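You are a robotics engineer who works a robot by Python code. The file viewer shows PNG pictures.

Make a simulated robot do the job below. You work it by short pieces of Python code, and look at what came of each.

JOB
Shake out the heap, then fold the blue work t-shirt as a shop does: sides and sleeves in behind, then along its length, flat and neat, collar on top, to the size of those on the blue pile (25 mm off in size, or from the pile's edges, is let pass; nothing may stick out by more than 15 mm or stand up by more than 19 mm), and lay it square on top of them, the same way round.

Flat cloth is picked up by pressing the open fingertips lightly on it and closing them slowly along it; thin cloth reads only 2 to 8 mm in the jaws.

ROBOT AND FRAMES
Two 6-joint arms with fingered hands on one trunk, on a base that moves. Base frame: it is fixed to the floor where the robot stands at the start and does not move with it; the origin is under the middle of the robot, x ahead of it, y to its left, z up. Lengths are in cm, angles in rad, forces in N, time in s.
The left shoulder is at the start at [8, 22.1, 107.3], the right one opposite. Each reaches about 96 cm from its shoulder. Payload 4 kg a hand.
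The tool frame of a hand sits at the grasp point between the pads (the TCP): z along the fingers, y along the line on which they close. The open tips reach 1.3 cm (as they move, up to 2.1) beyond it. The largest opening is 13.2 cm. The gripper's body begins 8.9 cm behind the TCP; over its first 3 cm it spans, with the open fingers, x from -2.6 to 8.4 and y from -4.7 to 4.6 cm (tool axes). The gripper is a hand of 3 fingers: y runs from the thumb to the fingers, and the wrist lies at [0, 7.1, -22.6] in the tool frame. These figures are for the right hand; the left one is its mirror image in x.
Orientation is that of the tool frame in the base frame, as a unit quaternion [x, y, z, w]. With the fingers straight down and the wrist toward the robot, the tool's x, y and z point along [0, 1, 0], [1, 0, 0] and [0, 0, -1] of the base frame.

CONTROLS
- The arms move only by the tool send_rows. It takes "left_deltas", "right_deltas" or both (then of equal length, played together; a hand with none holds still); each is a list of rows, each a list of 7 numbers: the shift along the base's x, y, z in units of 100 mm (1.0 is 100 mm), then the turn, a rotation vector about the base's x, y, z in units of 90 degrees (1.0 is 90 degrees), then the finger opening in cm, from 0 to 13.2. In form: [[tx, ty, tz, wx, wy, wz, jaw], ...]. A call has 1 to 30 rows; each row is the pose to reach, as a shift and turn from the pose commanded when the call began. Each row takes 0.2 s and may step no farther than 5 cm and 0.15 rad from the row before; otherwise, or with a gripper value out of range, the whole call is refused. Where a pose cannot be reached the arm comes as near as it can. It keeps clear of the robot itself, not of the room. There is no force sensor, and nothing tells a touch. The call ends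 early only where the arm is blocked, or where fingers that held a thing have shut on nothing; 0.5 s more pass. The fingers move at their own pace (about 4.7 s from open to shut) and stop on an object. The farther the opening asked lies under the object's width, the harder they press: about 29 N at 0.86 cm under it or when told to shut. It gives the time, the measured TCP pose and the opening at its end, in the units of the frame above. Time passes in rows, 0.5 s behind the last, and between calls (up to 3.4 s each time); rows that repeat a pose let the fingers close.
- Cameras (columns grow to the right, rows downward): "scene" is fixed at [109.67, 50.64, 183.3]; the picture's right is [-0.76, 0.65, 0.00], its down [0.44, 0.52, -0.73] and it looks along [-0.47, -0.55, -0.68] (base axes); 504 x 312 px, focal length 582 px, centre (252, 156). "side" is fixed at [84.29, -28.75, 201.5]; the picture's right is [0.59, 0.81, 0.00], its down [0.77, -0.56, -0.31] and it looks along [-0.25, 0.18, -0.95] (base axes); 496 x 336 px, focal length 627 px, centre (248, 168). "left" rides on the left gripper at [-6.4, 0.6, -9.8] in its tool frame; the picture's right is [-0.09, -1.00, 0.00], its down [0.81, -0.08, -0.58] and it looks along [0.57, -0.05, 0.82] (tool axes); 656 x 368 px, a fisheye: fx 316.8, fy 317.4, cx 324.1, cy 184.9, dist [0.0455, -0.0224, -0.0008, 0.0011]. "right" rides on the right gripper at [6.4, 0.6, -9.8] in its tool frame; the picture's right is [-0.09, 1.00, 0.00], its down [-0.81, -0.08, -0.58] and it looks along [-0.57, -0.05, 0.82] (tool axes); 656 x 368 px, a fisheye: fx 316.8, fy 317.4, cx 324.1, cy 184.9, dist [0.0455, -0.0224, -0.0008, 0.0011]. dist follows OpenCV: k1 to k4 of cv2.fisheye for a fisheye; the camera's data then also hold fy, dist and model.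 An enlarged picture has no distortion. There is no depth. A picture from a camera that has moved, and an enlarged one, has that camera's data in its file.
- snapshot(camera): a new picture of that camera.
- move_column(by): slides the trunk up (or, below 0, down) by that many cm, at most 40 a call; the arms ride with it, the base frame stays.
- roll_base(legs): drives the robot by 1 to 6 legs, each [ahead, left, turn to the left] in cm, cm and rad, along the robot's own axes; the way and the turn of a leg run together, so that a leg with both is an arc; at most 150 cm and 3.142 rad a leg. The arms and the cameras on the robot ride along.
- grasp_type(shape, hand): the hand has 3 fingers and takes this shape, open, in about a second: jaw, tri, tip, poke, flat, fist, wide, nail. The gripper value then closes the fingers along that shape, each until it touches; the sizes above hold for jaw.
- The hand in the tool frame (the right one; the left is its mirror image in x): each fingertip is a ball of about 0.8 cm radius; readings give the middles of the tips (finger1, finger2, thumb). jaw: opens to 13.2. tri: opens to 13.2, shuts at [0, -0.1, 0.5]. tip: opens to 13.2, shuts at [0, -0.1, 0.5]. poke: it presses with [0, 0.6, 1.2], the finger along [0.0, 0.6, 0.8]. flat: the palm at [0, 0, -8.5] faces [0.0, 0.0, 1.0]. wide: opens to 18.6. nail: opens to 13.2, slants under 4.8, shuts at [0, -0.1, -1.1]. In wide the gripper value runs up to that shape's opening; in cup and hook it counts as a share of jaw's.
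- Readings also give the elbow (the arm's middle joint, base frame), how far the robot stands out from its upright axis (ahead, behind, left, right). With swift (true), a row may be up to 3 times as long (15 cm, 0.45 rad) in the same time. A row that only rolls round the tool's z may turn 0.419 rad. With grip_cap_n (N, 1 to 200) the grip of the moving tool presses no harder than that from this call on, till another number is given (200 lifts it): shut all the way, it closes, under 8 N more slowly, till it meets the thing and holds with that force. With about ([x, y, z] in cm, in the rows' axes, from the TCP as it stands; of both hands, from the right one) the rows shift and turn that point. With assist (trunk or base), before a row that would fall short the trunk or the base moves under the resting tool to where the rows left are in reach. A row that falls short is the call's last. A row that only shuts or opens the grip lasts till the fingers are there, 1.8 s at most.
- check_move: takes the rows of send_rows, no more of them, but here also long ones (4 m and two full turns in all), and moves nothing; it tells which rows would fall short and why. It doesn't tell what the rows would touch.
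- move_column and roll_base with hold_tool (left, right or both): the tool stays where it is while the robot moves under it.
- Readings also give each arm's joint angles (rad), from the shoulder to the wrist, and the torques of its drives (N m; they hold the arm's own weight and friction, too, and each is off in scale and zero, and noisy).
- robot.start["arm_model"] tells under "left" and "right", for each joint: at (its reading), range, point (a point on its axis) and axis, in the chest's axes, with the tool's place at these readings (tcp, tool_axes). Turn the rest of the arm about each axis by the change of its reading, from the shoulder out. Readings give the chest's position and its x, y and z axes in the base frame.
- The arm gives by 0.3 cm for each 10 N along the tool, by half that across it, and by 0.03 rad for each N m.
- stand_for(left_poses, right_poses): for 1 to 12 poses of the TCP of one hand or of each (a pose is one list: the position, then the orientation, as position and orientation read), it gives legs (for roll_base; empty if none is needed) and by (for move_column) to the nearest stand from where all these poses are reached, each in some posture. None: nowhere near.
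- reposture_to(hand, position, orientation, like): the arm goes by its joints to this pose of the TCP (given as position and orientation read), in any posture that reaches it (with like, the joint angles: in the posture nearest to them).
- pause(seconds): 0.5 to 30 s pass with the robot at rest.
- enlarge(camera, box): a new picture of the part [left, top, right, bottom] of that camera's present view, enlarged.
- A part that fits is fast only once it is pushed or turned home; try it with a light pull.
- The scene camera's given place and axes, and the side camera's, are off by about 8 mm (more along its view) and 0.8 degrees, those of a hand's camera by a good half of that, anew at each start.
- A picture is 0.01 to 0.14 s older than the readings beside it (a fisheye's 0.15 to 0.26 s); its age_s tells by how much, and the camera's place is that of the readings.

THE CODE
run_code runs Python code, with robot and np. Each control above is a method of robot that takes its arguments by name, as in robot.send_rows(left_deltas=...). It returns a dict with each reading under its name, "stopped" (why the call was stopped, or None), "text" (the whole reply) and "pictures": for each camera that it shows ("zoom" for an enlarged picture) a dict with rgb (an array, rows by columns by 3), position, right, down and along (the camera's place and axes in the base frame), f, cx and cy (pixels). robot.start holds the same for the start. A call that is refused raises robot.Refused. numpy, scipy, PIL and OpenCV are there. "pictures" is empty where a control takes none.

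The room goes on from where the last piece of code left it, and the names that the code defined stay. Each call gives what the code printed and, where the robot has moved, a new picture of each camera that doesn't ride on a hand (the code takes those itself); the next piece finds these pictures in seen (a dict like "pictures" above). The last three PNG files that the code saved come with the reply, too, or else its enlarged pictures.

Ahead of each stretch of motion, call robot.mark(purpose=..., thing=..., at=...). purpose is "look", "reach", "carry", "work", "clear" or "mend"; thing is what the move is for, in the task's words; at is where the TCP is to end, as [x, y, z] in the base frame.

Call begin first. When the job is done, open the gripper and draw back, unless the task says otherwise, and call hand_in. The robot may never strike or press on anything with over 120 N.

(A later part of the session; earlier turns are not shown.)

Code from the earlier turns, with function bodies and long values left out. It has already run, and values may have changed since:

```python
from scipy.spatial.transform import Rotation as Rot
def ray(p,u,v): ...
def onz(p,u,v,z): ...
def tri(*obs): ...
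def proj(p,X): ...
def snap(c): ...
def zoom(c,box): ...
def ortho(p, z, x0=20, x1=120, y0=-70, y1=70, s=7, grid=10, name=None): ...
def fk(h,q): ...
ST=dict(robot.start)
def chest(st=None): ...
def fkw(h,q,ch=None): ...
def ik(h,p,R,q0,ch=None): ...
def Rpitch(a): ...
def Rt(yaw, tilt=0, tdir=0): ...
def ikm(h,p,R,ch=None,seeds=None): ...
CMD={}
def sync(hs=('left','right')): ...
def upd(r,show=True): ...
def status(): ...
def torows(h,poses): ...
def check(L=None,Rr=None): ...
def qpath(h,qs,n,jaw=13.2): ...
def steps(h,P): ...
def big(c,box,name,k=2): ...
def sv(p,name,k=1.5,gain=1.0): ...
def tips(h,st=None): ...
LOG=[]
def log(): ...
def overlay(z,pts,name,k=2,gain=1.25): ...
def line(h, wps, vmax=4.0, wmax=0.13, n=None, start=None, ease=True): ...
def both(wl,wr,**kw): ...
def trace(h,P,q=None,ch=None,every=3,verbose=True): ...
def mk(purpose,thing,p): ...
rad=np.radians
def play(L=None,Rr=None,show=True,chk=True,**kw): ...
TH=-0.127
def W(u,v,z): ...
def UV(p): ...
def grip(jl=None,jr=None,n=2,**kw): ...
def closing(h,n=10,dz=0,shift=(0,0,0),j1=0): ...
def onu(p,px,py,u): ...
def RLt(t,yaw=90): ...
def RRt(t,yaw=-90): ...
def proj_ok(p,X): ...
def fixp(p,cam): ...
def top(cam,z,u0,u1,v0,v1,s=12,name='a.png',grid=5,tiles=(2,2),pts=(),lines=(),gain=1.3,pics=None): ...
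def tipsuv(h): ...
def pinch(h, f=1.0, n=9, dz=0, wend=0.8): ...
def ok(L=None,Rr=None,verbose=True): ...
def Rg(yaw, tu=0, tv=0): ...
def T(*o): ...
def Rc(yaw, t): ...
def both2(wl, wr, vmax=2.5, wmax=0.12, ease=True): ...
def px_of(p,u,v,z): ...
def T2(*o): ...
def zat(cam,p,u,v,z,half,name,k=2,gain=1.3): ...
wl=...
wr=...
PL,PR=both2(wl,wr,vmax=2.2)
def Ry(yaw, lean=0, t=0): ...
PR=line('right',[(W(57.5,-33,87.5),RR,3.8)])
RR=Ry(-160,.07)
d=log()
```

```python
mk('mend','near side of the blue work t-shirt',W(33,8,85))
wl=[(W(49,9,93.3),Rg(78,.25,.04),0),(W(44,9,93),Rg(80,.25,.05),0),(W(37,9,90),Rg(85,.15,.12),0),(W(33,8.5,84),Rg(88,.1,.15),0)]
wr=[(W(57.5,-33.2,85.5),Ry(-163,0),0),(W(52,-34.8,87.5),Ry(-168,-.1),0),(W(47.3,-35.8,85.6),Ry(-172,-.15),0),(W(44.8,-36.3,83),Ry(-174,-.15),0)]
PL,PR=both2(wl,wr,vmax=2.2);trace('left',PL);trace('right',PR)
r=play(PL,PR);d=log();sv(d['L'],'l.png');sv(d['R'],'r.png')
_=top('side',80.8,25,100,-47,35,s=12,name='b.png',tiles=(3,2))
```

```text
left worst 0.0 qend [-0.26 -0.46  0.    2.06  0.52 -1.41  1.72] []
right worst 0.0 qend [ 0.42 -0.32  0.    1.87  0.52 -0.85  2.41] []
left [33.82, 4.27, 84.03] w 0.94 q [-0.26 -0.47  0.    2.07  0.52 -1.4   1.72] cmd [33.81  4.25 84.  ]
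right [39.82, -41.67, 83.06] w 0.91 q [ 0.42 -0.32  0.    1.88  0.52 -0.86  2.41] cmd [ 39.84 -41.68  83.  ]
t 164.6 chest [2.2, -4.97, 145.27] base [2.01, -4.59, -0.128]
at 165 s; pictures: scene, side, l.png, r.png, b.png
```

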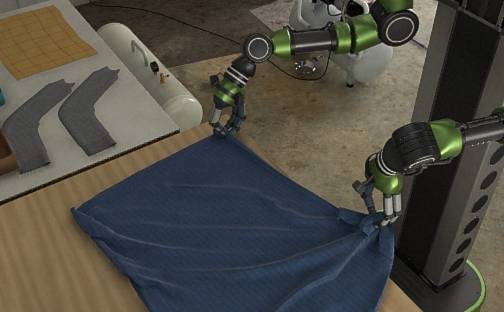

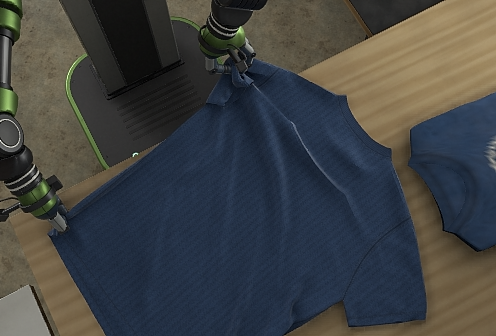

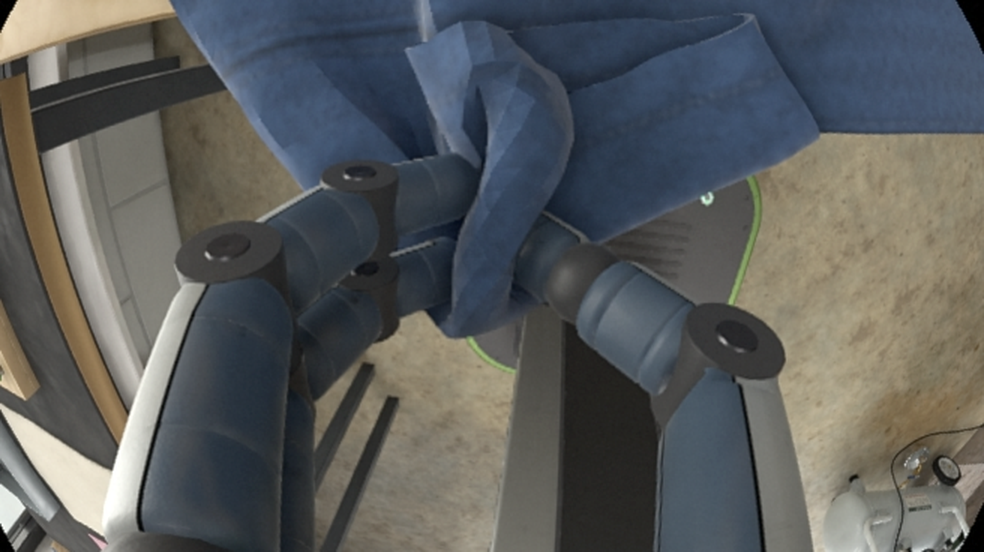

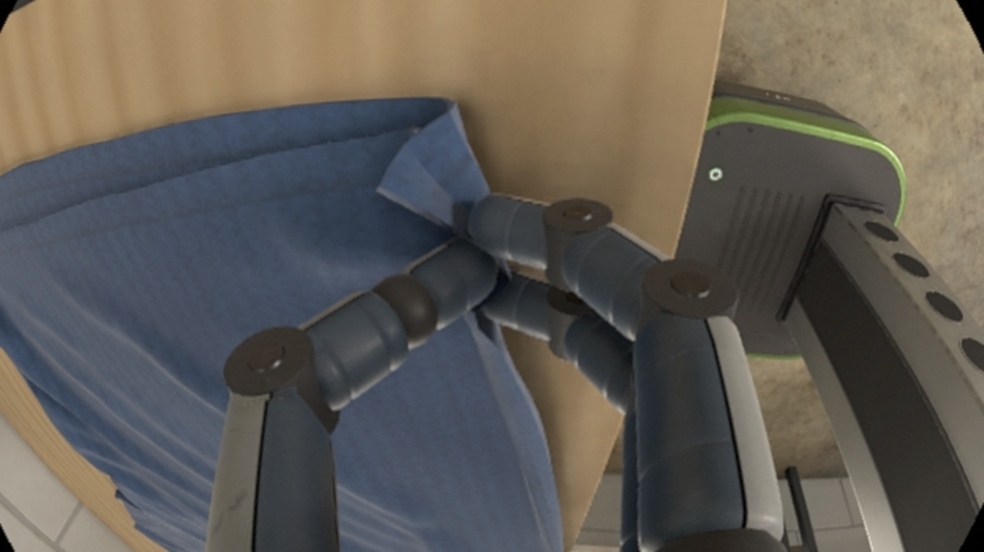

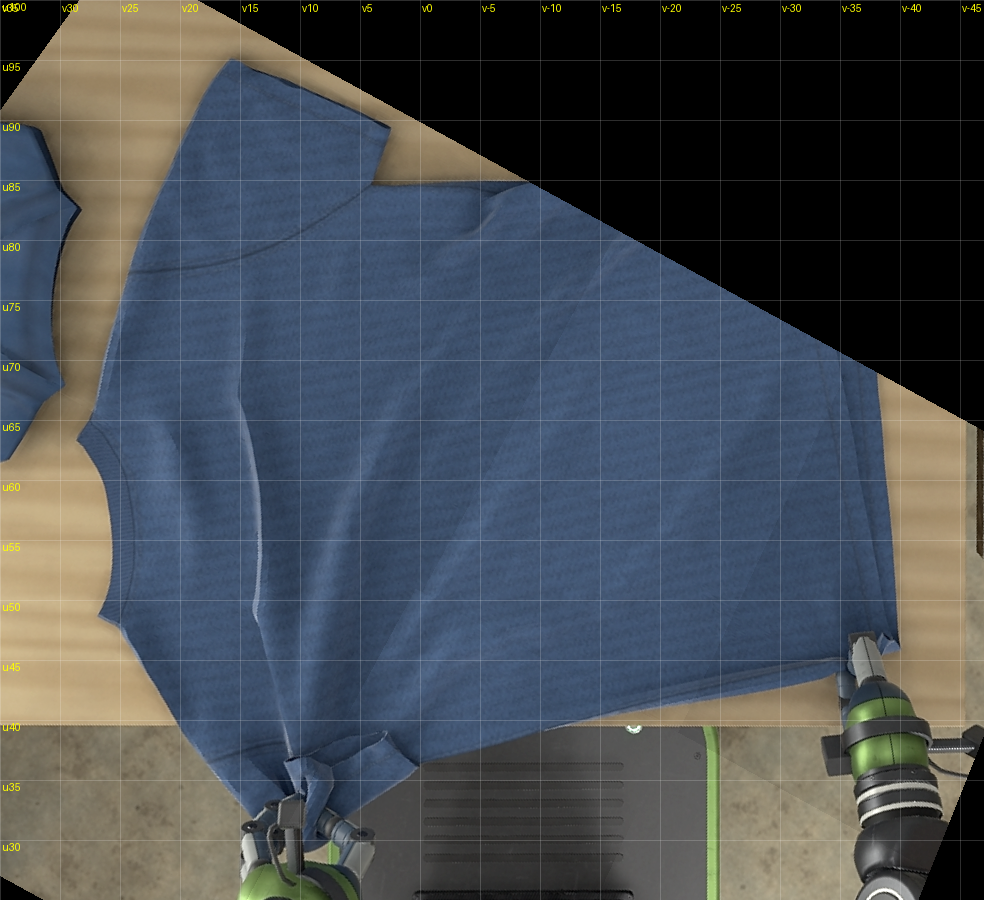

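```python
mk('mend','near side of the blue work t-shirt',W(33.5,9,79))
PL,PR=both2([(W(34,9.5,80),Rg(88,.35,.2),0)],[(W(45.2,-36.3,82.3),Ry(-174,0),0)],vmax=1.5)
r=play(PL,PR,show=False)
PL=line('left',[(W(33.5,9.5,79.5),None,6)],n=10,ease=False);PR=line('right',[(W(44.3,-36.4,82.3),None,2.4),(W(39.5,-36.9,82.3),None,3)],n=10,ease=False)
r=play(PL,PR,show=False)
mk('clear','near side of the blue work t-shirt',W(34,12,92))
PL,PR=both2([(W(32,10.5,84),Rg(88,.3,.2),7),(W(38,12,95),Rg(88,.2,.15),7)],[(W(40,-37,86),Ry(-165,0),4),(W(52,-37,93),Ry(-125,0,.2),4)],vmax=2.8)
trace('left',PL);trace('right',PR)
r=play(PL,PR);d=log();sv(d['L'],'l.png');sv(d['R'],'r.png')
_=top('side',80.8,25,100,-47,35,s=12,name='b.png',tiles=(3,2))
```

```text
left worst 0.0 qend [-0.08 -0.37  0.    2.31  0.54 -1.71  1.69] []
right worst 0.0 qend [ 0.38 -0.03  0.    1.92  0.63 -1.53  1.82] []
left [39.25, 7.07, 94.99] w 6.92 q [-0.08 -0.38  0.    2.33  0.54 -1.71  1.68] cmd [39.21  7.09 95.  ]
right [46.88, -43.29, 93.04] w 3.81 q [ 0.38 -0.04  0.    1.94  0.63 -1.54  1.82] cmd [ 46.89 -43.29  93.  ]
t 172.6 chest [2.26, -5.0, 145.27] base [2.01, -4.59, -0.128]
at 173 s; pictures: scene, side, l.png, r.png, b.png
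```

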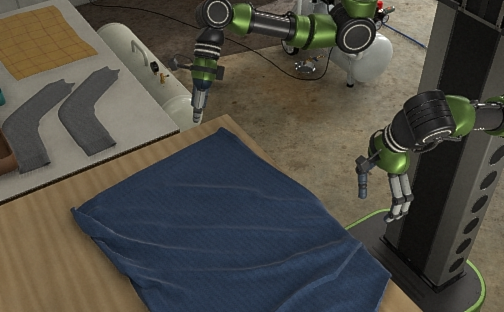

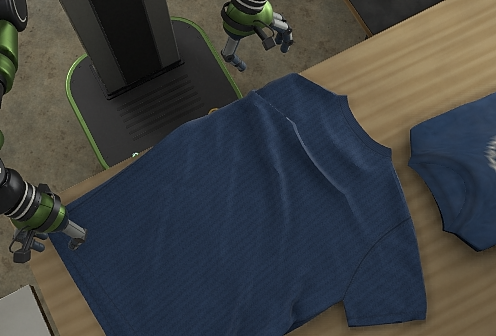

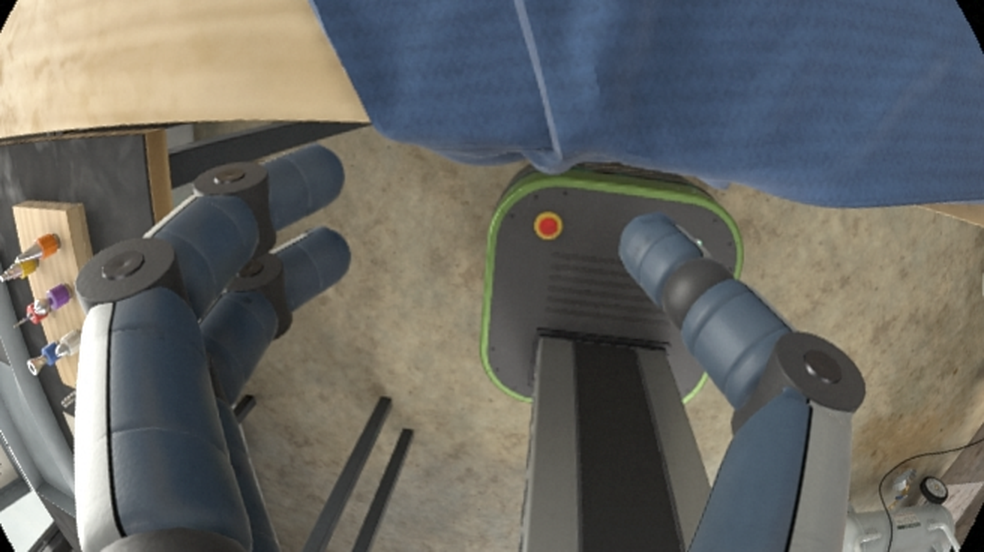

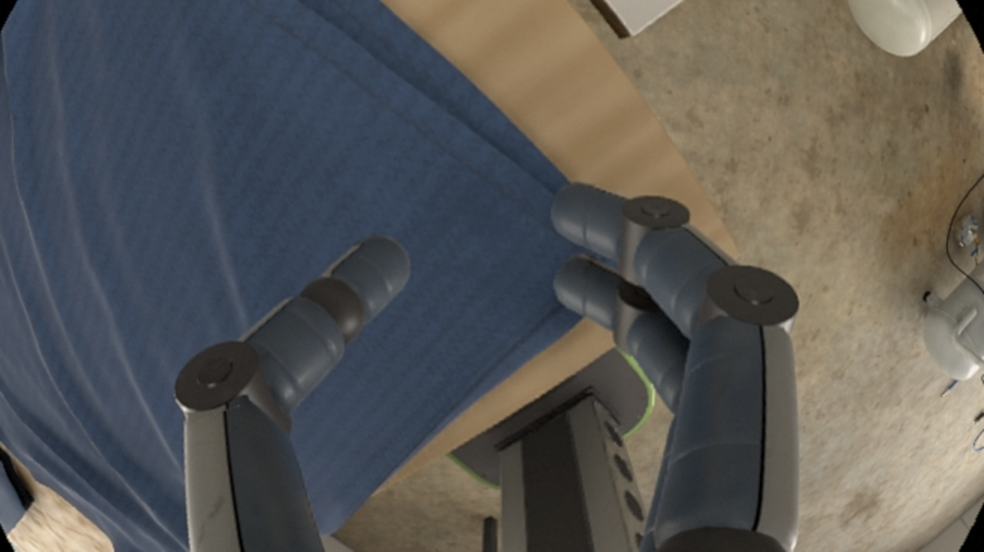

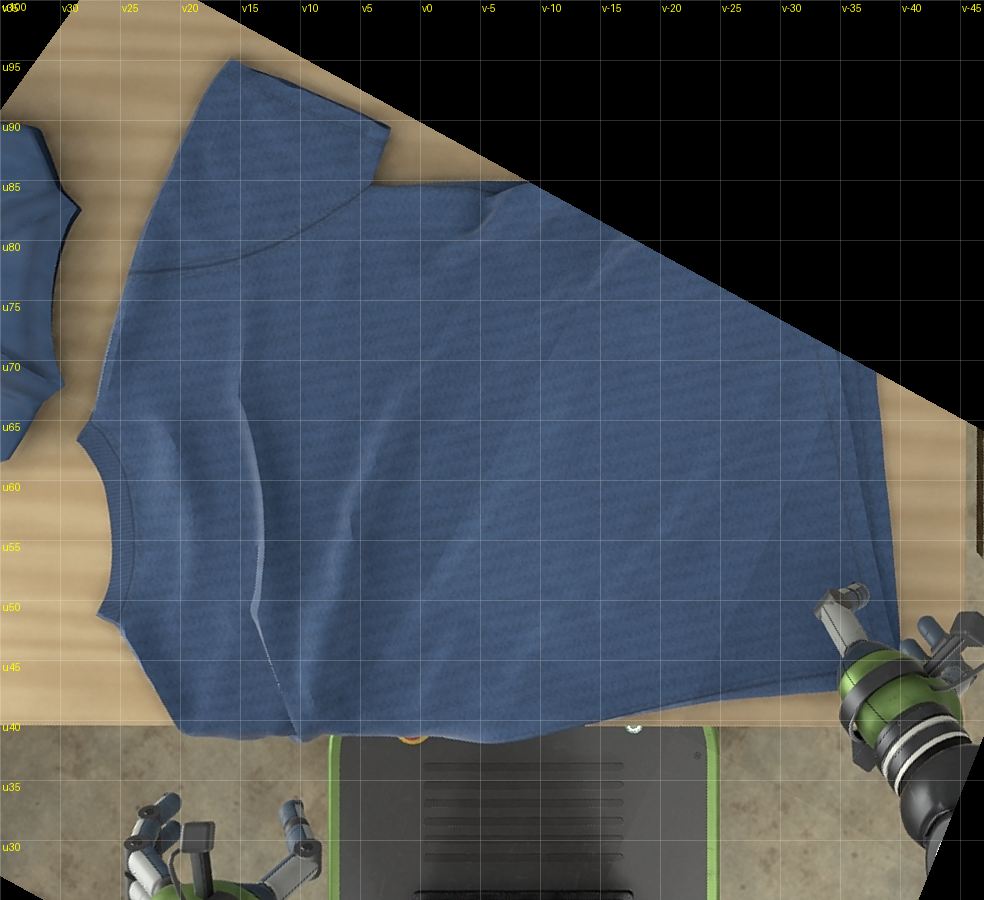

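```python
def chs(u,v,z,hd=0):
    return W(u,v,z),Rot.from_rotvec([0,0,TH+rad(hd)]).as_matrix()
tests=[('left',(93.5,15,81.6),Rc(66,.45)),('left',(93.5,15,81.6),Rc(115,.45)),('left',(93.5,15,81.6),Ry(155,0,.1)),('left',(104,10,95),Rg(110,1.0,0)),('left',(88,9,102),Rg(110,.5,0)),('left',(68,9,83.5),Rg(110,.1,0)),
('left',(40,8,81.5),Rc(64,.15)),('left',(40,8,81.5),Rc(115,.1)),('left',(60,8,103),Rg(70,.4,0)),('left',(81,7,84),Rg(66,.3,0)),
('right',(87,-34,81.6),Rc(-85,.3)),('right',(87,-34,81.6),Ry(-150,0,0)),('right',(92,-42,86),Rg(-130,.5,0)),('right',(75,-42,83),Rg(-150,0,0)),('right',(47,-38,81.5),Ry(-170,0,0)),('right',(67.5,-32.3,81.7),Ry(-172,0,0))]
for st in[(16,0,136),(17,0,132)]:
    print(st)
    for h,p,R in tests:
        q,e=ik(h,W(*p),R,[0,.3,0,1.4,.6,-1.4,1.6],chs(*st));print('  ',h,p,q,round(e,1))
```

```text
(16, 0, 136)
   left (93.5, 15, 81.6) [ 0.05  0.98  0.    0.21  0.85 -1.3   0.65] 0.2
   left (93.5, 15, 81.6) [-0.08  0.59  0.    0.94  0.53 -0.88  1.72] 0.0
   left (93.5, 15, 81.6) [-0.1   0.79  0.    0.64  0.21 -0.75  2.67] 0.0
   left (104, 10, 95) [-0.09  0.66  0.    0.91  1.16 -0.62  0.97] 0.0
   left (88, 9, 102) [-0.12  0.49  0.    1.66  0.57 -1.36  1.98] 0.0
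   left (68, 9, 83.5) [-0.16  0.07  0.    1.81  0.59 -1.43  2.1 ] 0.0
   left (40, 8, 81.5) [-0.37 -0.57  0.    2.29  0.71 -1.63  1.51] 0.0
   left (40, 8, 81.5) [-0.66 -0.67  0.    2.34  0.27 -1.02  2.56] 0.0
   left (60, 8, 103) [-0.25  0.04  0.    2.44  0.68 -2.01  1.8 ] 1.5
   left (81, 7, 84) [-0.16  0.45  0.    1.3   0.63 -1.65  1.3 ] 0.0
   right (87, -34, 81.6) [ 0.33  0.68  0.    0.81  0.75 -1.57  1.02] 0.0
   right (87, -34, 81.6) [ 0.26  0.62  0.    0.95  0.53 -1.1   2.22] 0.0
   right (92, -42, 86) [ 0.44  0.62  0.    0.93  1.02 -1.1   1.4 ] 0.0
   right (75, -42, 83) [ 0.48  0.35  0.    1.42  0.58 -1.39  2.15] 0.0
   right (47, -38, 81.5) [ 0.81 -0.38  0.    2.19  0.57 -1.4   2.17] 0.0
   right (67.5, -32.3, 81.7) [ 0.3   0.02  0.    1.83  0.29 -1.21  2.69] 0.0
(17, 0, 132)
   left (93.5, 15, 81.6) [ 0.05  0.77  0.    0.73  0.81 -1.52  0.88] 0.0
   left (93.5, 15, 81.6) [-0.08  0.54  0.    1.13  0.48 -1.01  1.81] 0.0
   left (93.5, 15, 81.6) [-0.1   0.71  0.    0.91  0.18 -0.93  2.71] 0.0
   left (104, 10, 95) [-0.09  0.62  0.    1.1   0.99 -0.69  1.18] 0.0
   left (88, 9, 102) [-0.13  0.52  0.    1.74  0.56 -1.45  2.05] 0.0
   left (68, 9, 83.5) [-0.17  0.07  0.    1.93  0.58 -1.52  2.17] 0.0
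   left (40, 8, 81.5) [-0.39 -0.58  0.    2.41  0.71 -1.7   1.59] 0.0
   left (40, 8, 81.5) [-0.7  -0.69  0.    2.46  0.23 -1.11  2.64] 0.0
   left (60, 8, 103) [-0.25  0.05  0.    2.53  0.7  -2.01  1.86] 3.2
   left (81, 7, 84) [-0.16  0.44  0.    1.44  0.63 -1.75  1.37] 0.0
   right (87, -34, 81.6) [ 0.33  0.63  0.    1.03  0.75 -1.69  1.12] 0.0
   right (87, -34, 81.6) [ 0.27  0.58  0.    1.13  0.51 -1.23  2.3 ] 0.0
   right (92, -42, 86) [ 0.45  0.58  0.    1.12  0.96 -1.18  1.53] 0.0
   right (75, -42, 83) [ 0.49  0.35  0.    1.55  0.58 -1.5   2.21] 0.0
   right (47, -38, 81.5) [ 0.84 -0.38  0.    2.3   0.58 -1.52  2.21] 0.0
   right (67.5, -32.3, 81.7) [ 0.3   0.02  0.    1.95  0.29 -1.33  2.72] 0.0
at 173 s; pictures: none, as the robot has not moved
```

```python
mk('reach','back hem of the blue work t-shirt',W(67.5,-32.3,81.8))
r=upd(robot.roll_base(legs=[[13,4.7,0]]),False);r=upd(robot.move_column(by=-7),False);sync();status();print(UV(np.array(ST['chest position'])))
RR=Ry(-172.5,0.006)
PL,PR=both2([(W(66,16,94),Rg(100,.25,0),5),(W(74,15,96),Rg(105,.35,0),5)],[(W(66.5,-32.3,86),Ry(-160,0),11),(W(67.5,-32.3,83.5),RR,13.2)],vmax=1.3)
trace('left',PL);trace('right',PR)
r=play(PL,PR);print(tipsuv('right'));d=log();P0=top('side',80.7,35,100,-47,35,s=12,name='b.png',tiles=(3,2));_=top('right',80.6,50,92,-44,-18,s=22,name='a.png')
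```

```text
left [52.63, 9.6, 88.09] w 6.92 q [-0.08 -0.38  0.    2.33  0.54 -1.71  1.68] cmd [52.63  9.6  88.09]
right [59.89, -40.74, 86.09] w 3.82 q [ 0.38 -0.04  0.    1.94  0.63 -1.54  1.83] cmd [ 59.89 -40.74  86.09]
t 176.3 chest [15.49, -2.26, 138.29] base [15.52, -2.32, -0.132]
[ 15.65  -0.28 138.29]
left worst 0.0 qend [ 0.01  0.16  0.    1.95  0.67 -1.56  1.9 ] []
right worst 0.0 qend [ 0.27  0.03  0.    1.8   0.28 -1.2   2.71] []
left [75.2, 5.49, 95.91] w 5.03 q [ 0.01  0.15  0.    1.97  0.67 -1.56  1.9 ] cmd [75.3   5.51 96.  ]
right [62.79, -40.59, 83.42] w 13.03 q [ 0.28  0.02  0.    1.81  0.28 -1.2   2.71] cmd [ 62.87 -40.59  83.5 ]
t 182.0 chest [15.61, -2.28, 138.28] base [15.52, -2.32, -0.132]
[[ 60.16 -34.48  82.95]
 [ 59.9  -32.11  82.99]
 [ 74.82 -31.34  83.02]]
at 182 s; pictures: scene, side, b.png, a.png
```

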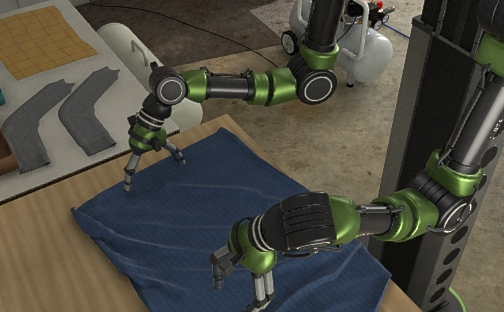

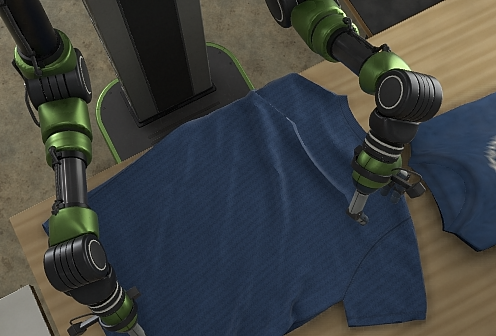

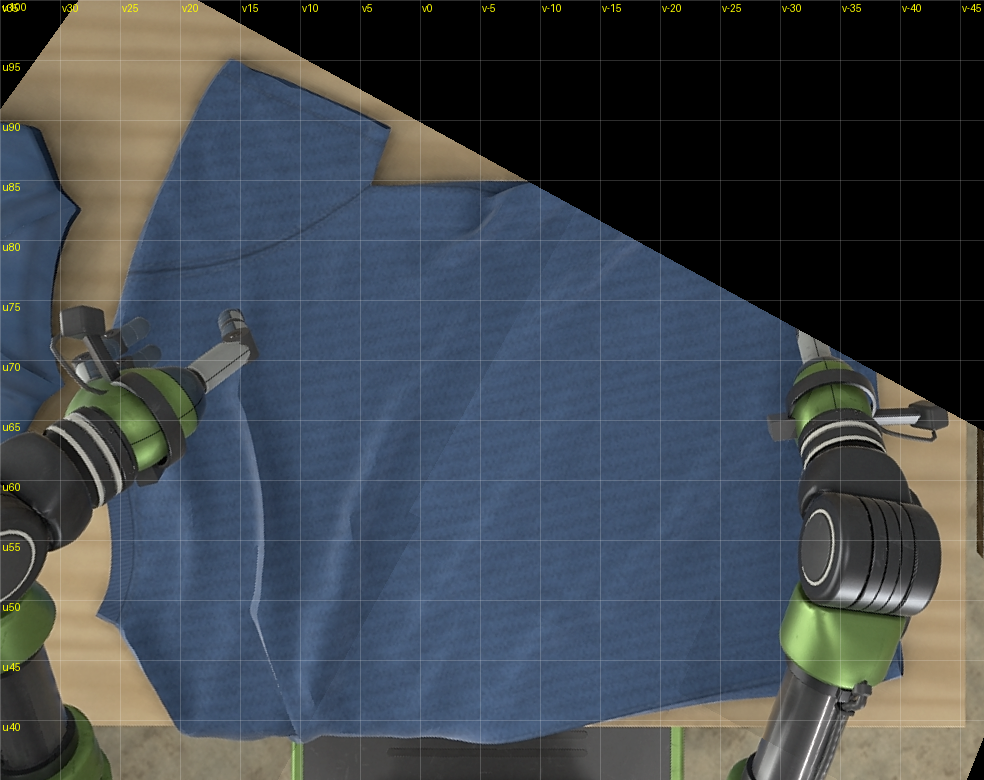

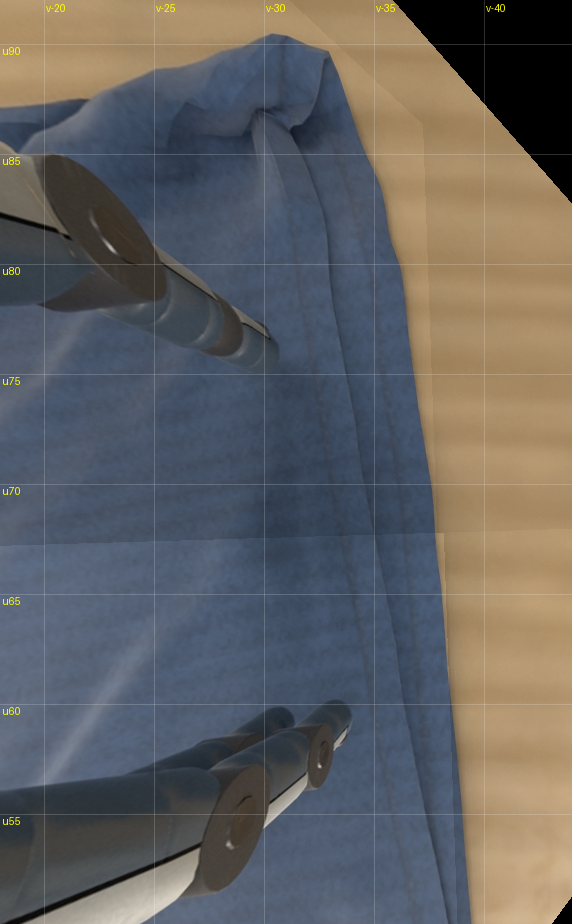

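```python
mk('work','smooth the back of the blue work t-shirt',W(68,-34.8,81.8))
r=play(None,line('right',[(W(67.5,-32.3,81.8),RR,13.2)],n=3)+[(W(67.5,-32.3,81.8),RR,13.2)]);print(tipsuv('right'))
r=play(None,line('right',[(W(68.1,-34.8,81.8),RR,13.2)],n=6));print(tipsuv('right'))
d=log();P0=top('side',80.7,35,100,-47,35,s=12,name='b.png',tiles=(3,2));_=top('right',80.6,50,92,-44,-18,s=22,name='a.png')
```

```text
left [75.19, 5.49, 95.91] w 5.03 q [ 0.01  0.15  0.    1.97  0.67 -1.56  1.9 ] cmd [75.3   5.51 96.  ]
right [62.87, -40.56, 81.76] w 13.03 q [ 0.28  0.02  0.    1.77  0.29 -1.15  2.7 ] cmd [ 62.87 -40.59  81.8 ]
t 183.1 chest [15.61, -2.28, 138.28] base [15.52, -2.32, -0.132]
[[ 60.24 -34.44  81.29]
 [ 59.98 -32.07  81.33]
 [ 74.9  -31.3   81.36]]
left [75.2, 5.49, 95.91] w 5.03 q [ 0.01  0.15  0.    1.97  0.67 -1.56  1.9 ] cmd [75.3   5.51 96.  ]
right [63.13, -43.1, 81.73] w 13.03 q [ 0.33  0.05  0.    1.73  0.32 -1.16  2.64] cmd [ 63.14 -43.15  81.8 ]
t 184.7 chest [15.62, -2.29, 138.28] base [15.52, -2.32, -0.132]
[[ 60.81 -36.92  81.26]
 [ 60.56 -34.56  81.3 ]
 [ 75.48 -33.79  81.33]]
at 185 s; pictures: scene, side, b.png, a.png
```

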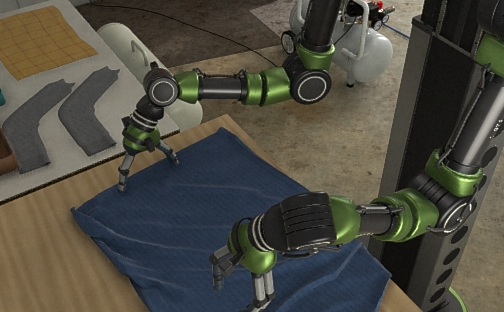

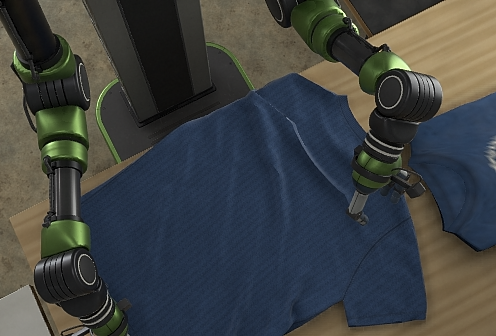

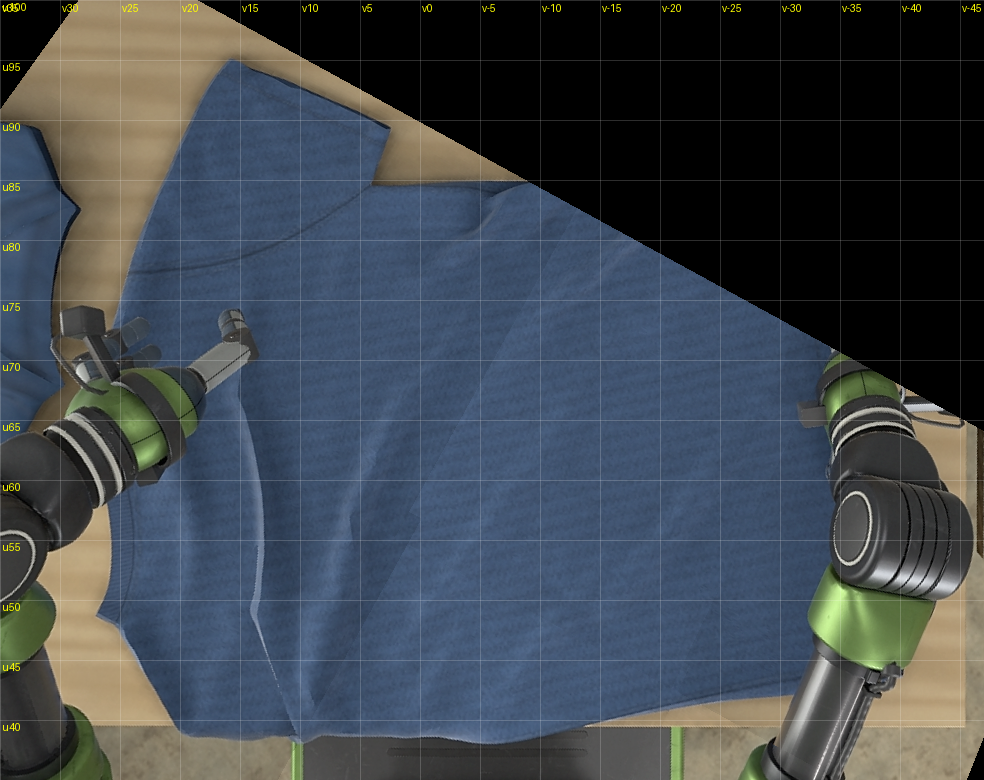

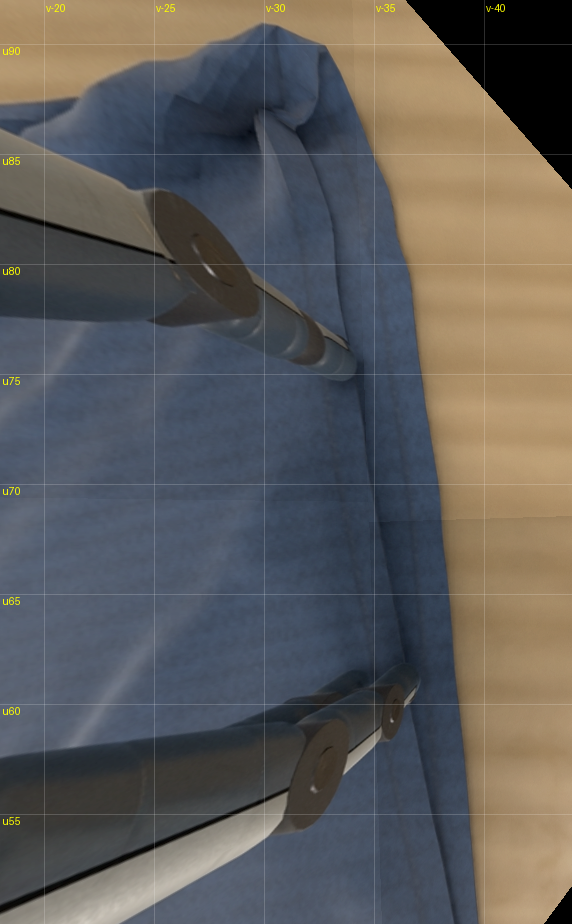

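```python
P=line('right',[(W(67.5,-31.5,82.3),RR,13.2),(W(67.5,-31.3,81.4),RR,13.2)],n=6)
r=play(None,P+[P[-1]]);print(tipsuv('right'),ST['right_joint torques'])
r=play(None,line('right',[(W(68.1,-33.8,81.4),RR,13.2)],n=6));print(tipsuv('right'))
d=log();P0=top('side',80.5,35,100,-47,35,s=12,name='b.png',tiles=(3,2));_=top('right',80.4,50,92,-44,-18,s=22,name='a.png')
```

```text
left [75.17, 5.5, 95.93] w 5.03 q [ 0.01  0.15  0.    1.97  0.67 -1.56  1.9 ] cmd [75.3   5.51 96.  ]
right [62.98, -39.65, 81.49] w 13.03 q [ 0.26  0.01  0.    1.77  0.27 -1.14  2.72] cmd [ 62.99 -39.6   81.4 ]
t 186.4 chest [15.56, -2.26, 138.29] base [15.52, -2.33, -0.132]
[[ 60.23 -33.53  81.01]
 [ 59.97 -31.16  81.05]
 [ 74.89 -30.38  81.1 ]] [0.17, 5.21, 0.13, 5.04, 0.34, 0.3, -0.24]
left [75.18, 5.53, 95.91] w 5.03 q [ 0.01  0.15  0.    1.97  0.67 -1.56  1.9 ] cmd [75.3   5.51 96.  ]
right [63.28, -42.04, 81.5] w 13.13 q [ 0.31  0.04  0.    1.73  0.31 -1.15  2.66] cmd [ 63.27 -42.15  81.4 ]
t 188.2 chest [15.56, -2.22, 138.28] base [15.52, -2.32, -0.132]
[[ 60.84 -35.89  81.01]
 [ 60.58 -33.52  81.04]
 [ 75.49 -32.69  81.12]]
at 189 s; pictures: scene, side, b.png, a.png
```

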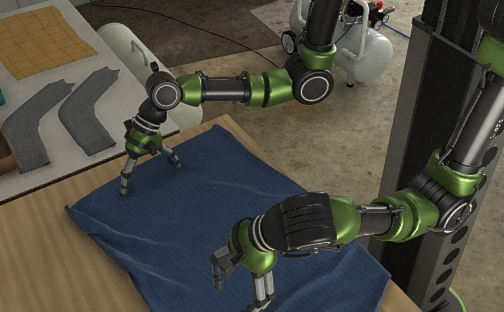

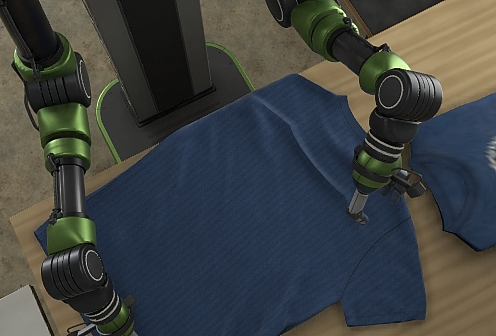

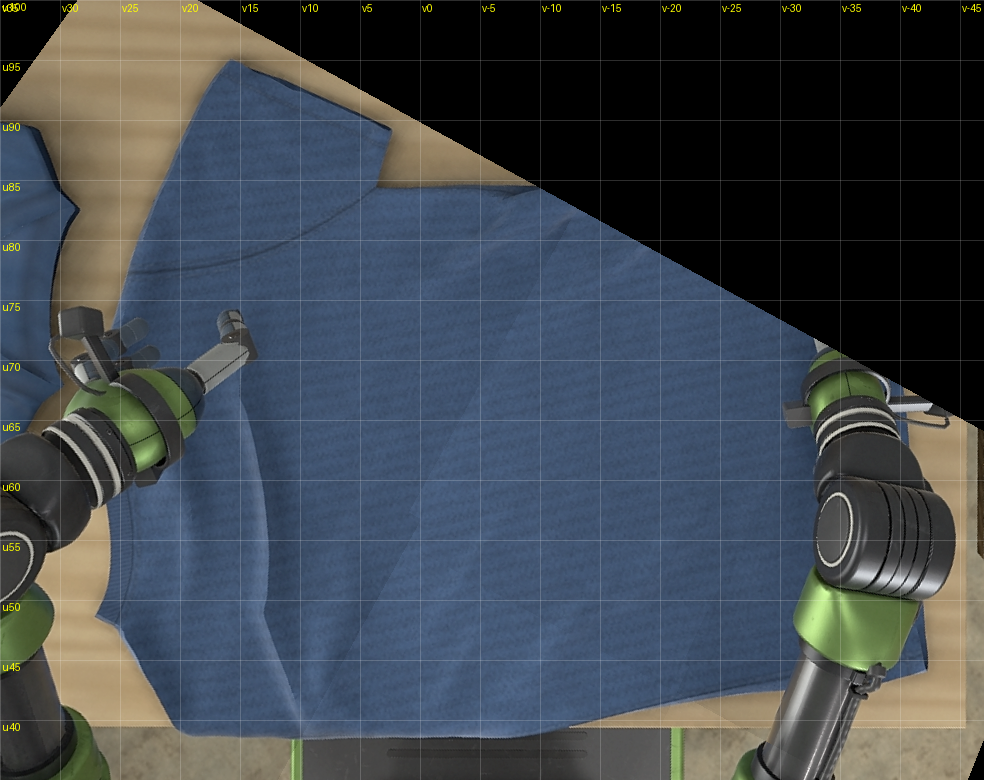

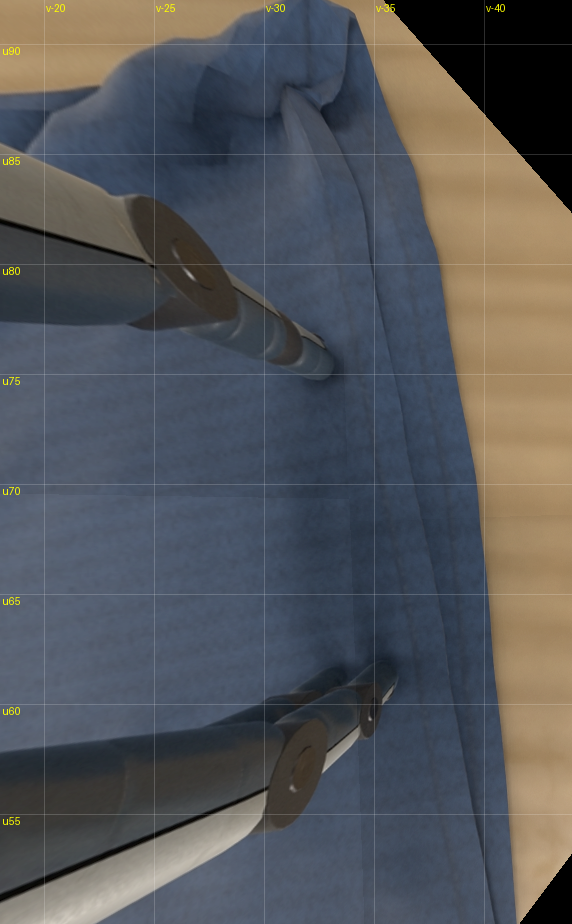

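```python
r=play(None,line('right',[(W(68.4,-36,81.4),RR,13.2)],n=5));print(tipsuv('right'))
d=log();P0=top('side',80.5,35,100,-47,35,s=12,name='b.png',tiles=(3,2));_=top('right',80.4,45,96,-47,-18,s=18,name='a.png')
z=zoom('scene',[45,185,140,285]);overlay(z,[],'c.png',2)
```

```text
left [75.18, 5.53, 95.91] w 5.03 q [ 0.01  0.15  0.    1.97  0.67 -1.56  1.9 ] cmd [75.3   5.51 96.  ]
right [63.33, -44.3, 81.53] w 13.2 q [ 0.36  0.07  0.    1.7   0.34 -1.16  2.61] cmd [ 63.29 -44.37  81.4 ]
t 190.3 chest [15.57, -2.22, 138.28] base [15.52, -2.32, -0.132]
[[ 61.23 -38.02  80.94]
 [ 60.91 -35.73  81.06]
 [ 75.83 -34.95  81.16]]
at 190 s; pictures: scene, side, b.png, a.png, c.png
```

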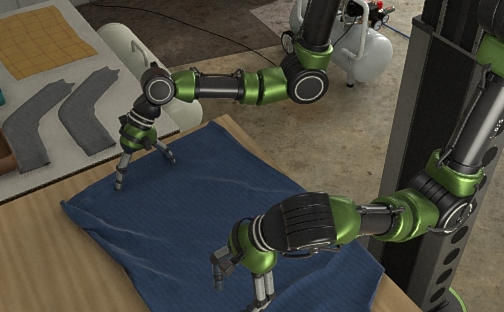

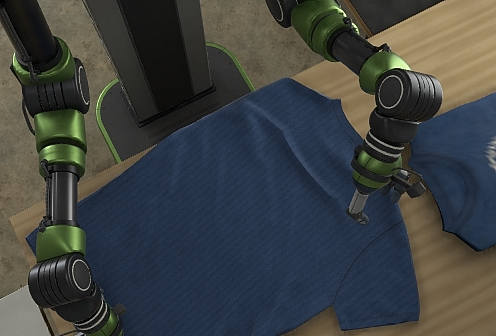

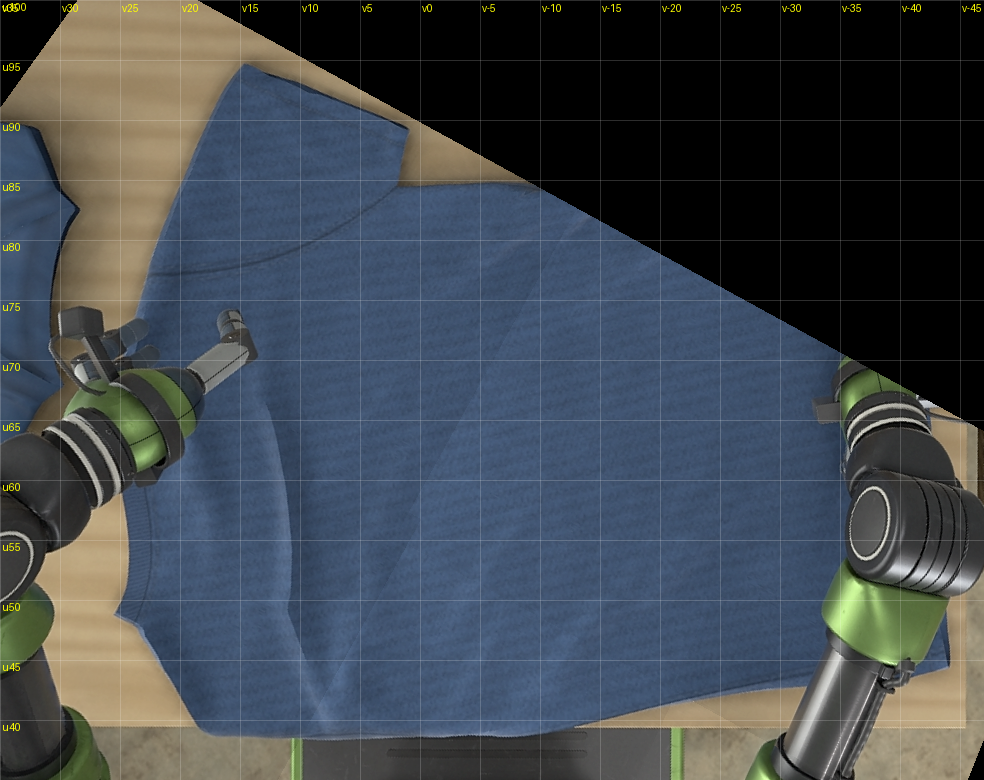

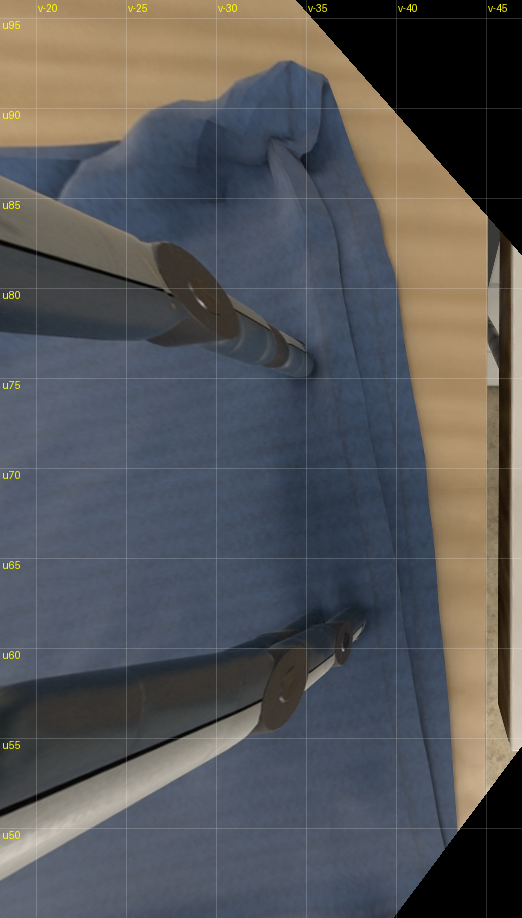

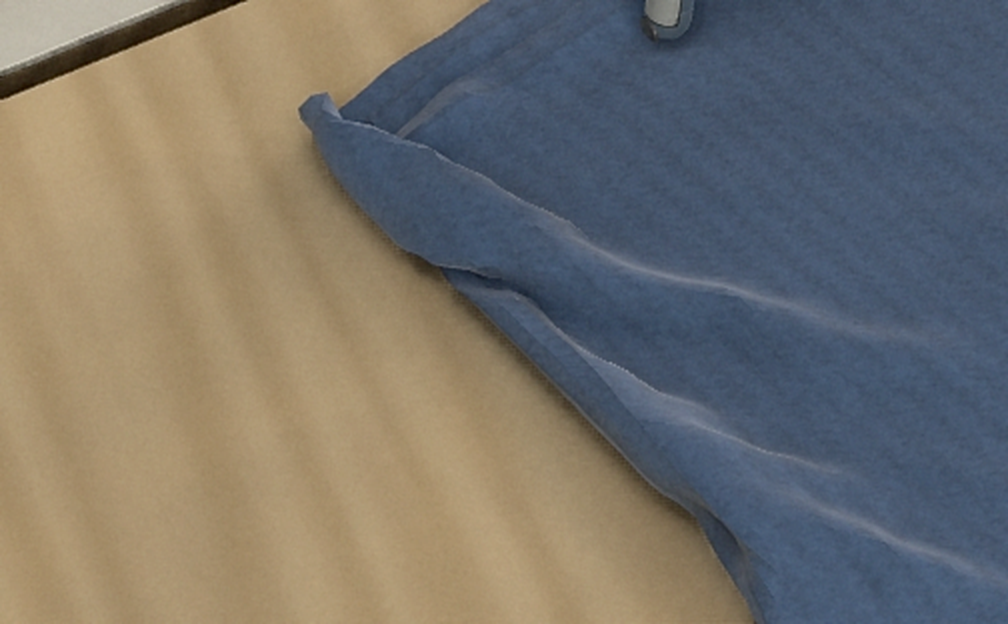

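```python
mk('reach','far cuff and hem corner of the blue work t-shirt',W(88,-35,88))
PL,PR=both2([(W(79,14.5,95),Rg(120,.3,0),4.5),(W(93,13.6,87),Ry(157,0,0),2.4)],[(W(70,-36,85),RR,11),(W(87.5,-35,89),Ry(-165,0),5)],vmax=2.0)
trace('left',PL);trace('right',PR)
r=play(PL,PR);d=log()
z1=zat('right',d['R'],88,-33,81.5,110,'a.png',1.5);_=top('left',80.4,84,100,4,22,s=40,name='b.png');z2=zat('scene',d['S'],87,-33,81,42,'c.png')
```

```text
left worst 0.0 qend [-0.08  0.78  0.    0.76  0.26 -0.89  2.73] []
right worst 0.0 qend [ 0.24  0.62  0.    1.11  0.35 -1.12  2.58] []
left [93.8, 1.73, 86.9] w 2.58 q [-0.08  0.75  0.    0.82  0.25 -0.91  2.74] cmd [93.97  1.71 87.  ]
right [82.33, -45.82, 88.94] w 4.96 q [ 0.24  0.61  0.    1.14  0.35 -1.14  2.59] cmd [ 82.36 -45.8   89.  ]
t 194.2 chest [15.81, -2.34, 138.28] base [15.52, -2.32, -0.132]
at 194 s; pictures: scene, side, a.png, b.png, c.png
```

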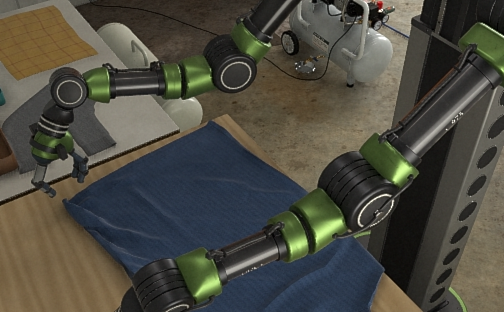

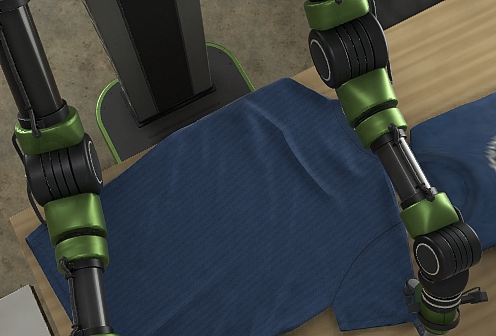

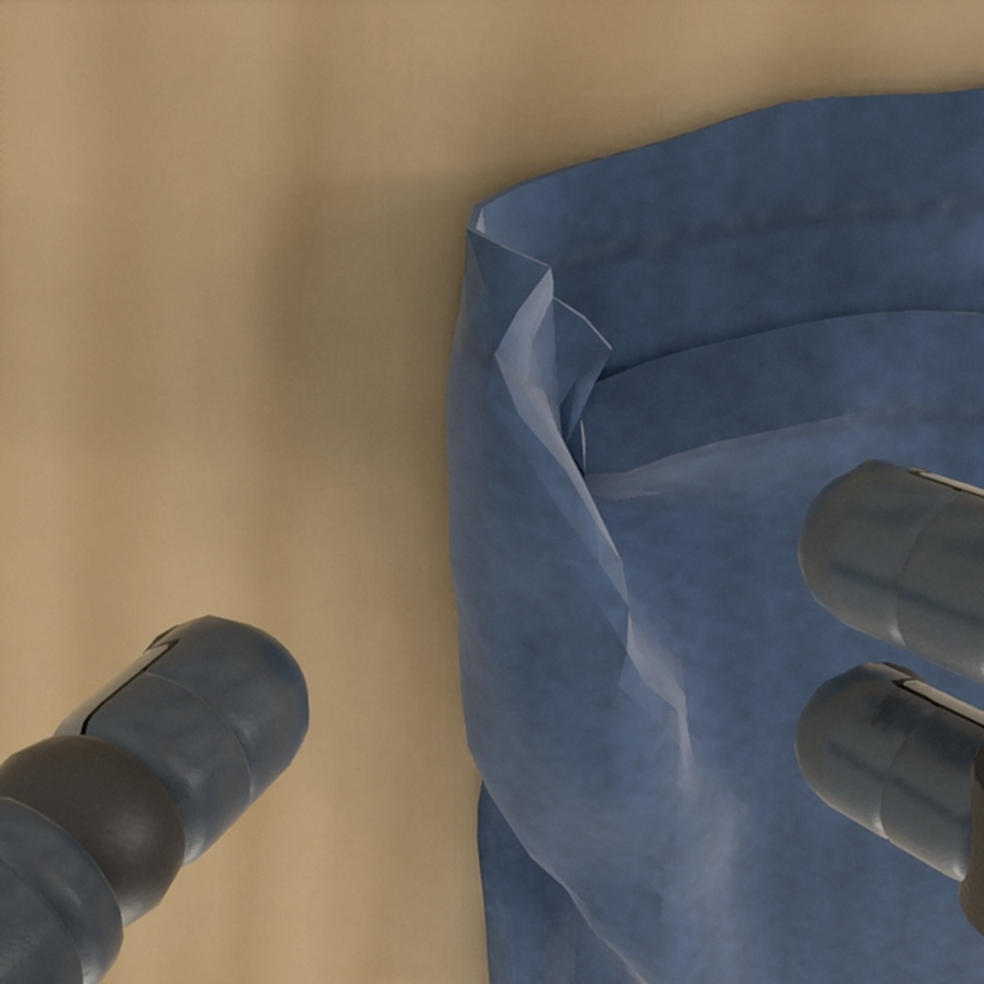

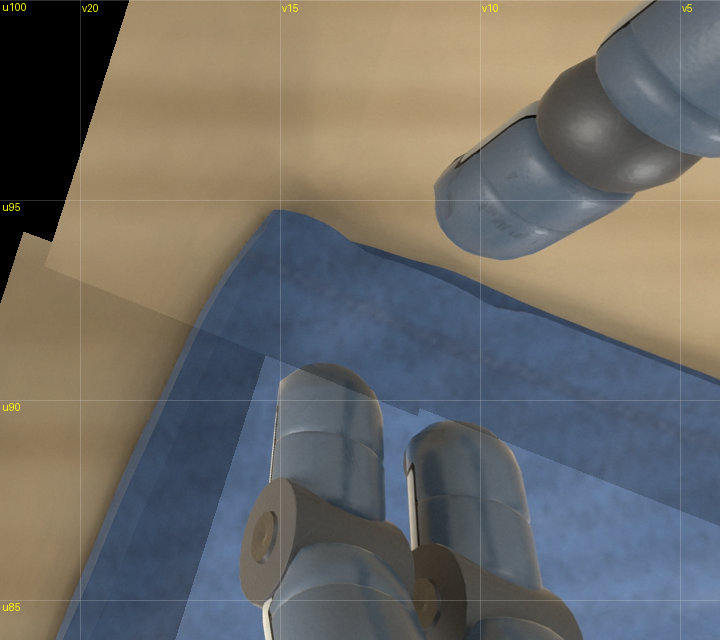

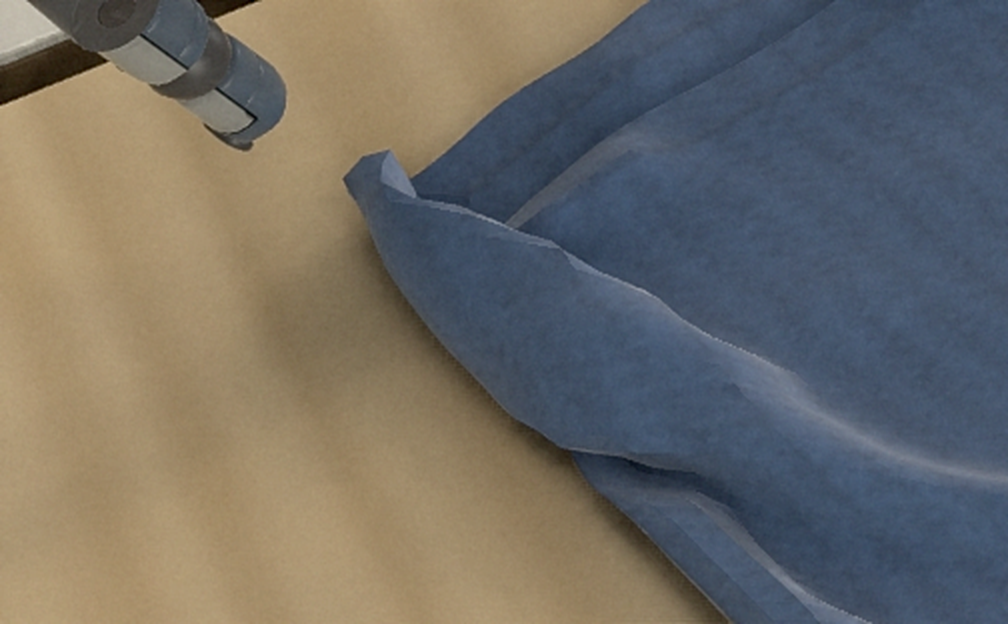

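```python
print(T2((z1,550/1.5,268/1.5),(z2,388/2,151/2)),T2((z1,468/1.5,230/1.5),(z2,345/2,180/2)),T2((z1,497/1.5,357/1.5),(z2,385/2,188/2)))
print(T2((z1,550/1.5,268/1.5),(LOG[-2]['R'],*px_of(LOG[-2]['R'],88.7,-35.6,80.4))))
for z in(82,82.5,83): print(z,[UV(onz(z1,a/1.5,b/1.5,z))[:2] for a,b in[(550,268),(468,230),(497,357),(610,348),(625,600)]])
print([UV(onz(z1,a/1.5,b/1.5,80.4))[:2] for a,b in[(600,380),(585,480),(790,100),(905,312),(455,560)]])
```

```text
(array([ 87.93, -37.08,  83.11]), array([0.03, 0.03])) (array([ 88.96, -37.24,  82.64]), array([0.02, 0.02])) (array([ 88.4 , -35.96,  83.21]), array([0.04, 0.04]))
(array([ 87.81, -36.18,  80.84]), array([0.28, 0.28]))
82 [array([ 87.91, -36.78]), array([ 89.  , -37.08]), array([ 88.42, -35.54]), array([ 86.97, -35.89]), array([ 86.05, -32.21])]
82.5 [array([ 87.93, -36.92]), array([ 88.99, -37.2 ]), array([ 88.43, -35.71]), array([ 87.02, -36.06]), array([ 86.13, -32.48])]
83 [array([ 87.96, -37.06]), array([ 88.97, -37.33]), array([ 88.43, -35.89]), array([ 87.07, -36.22]), array([ 86.21, -32.76])]
[array([ 86.87, -34.88]), array([ 86.81, -33.3 ]), array([ 85.11, -38.95]), array([ 82.78, -36.55]), array([ 88.61, -31.62])]
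at 194 s; pictures: none, as the robot has not moved
```

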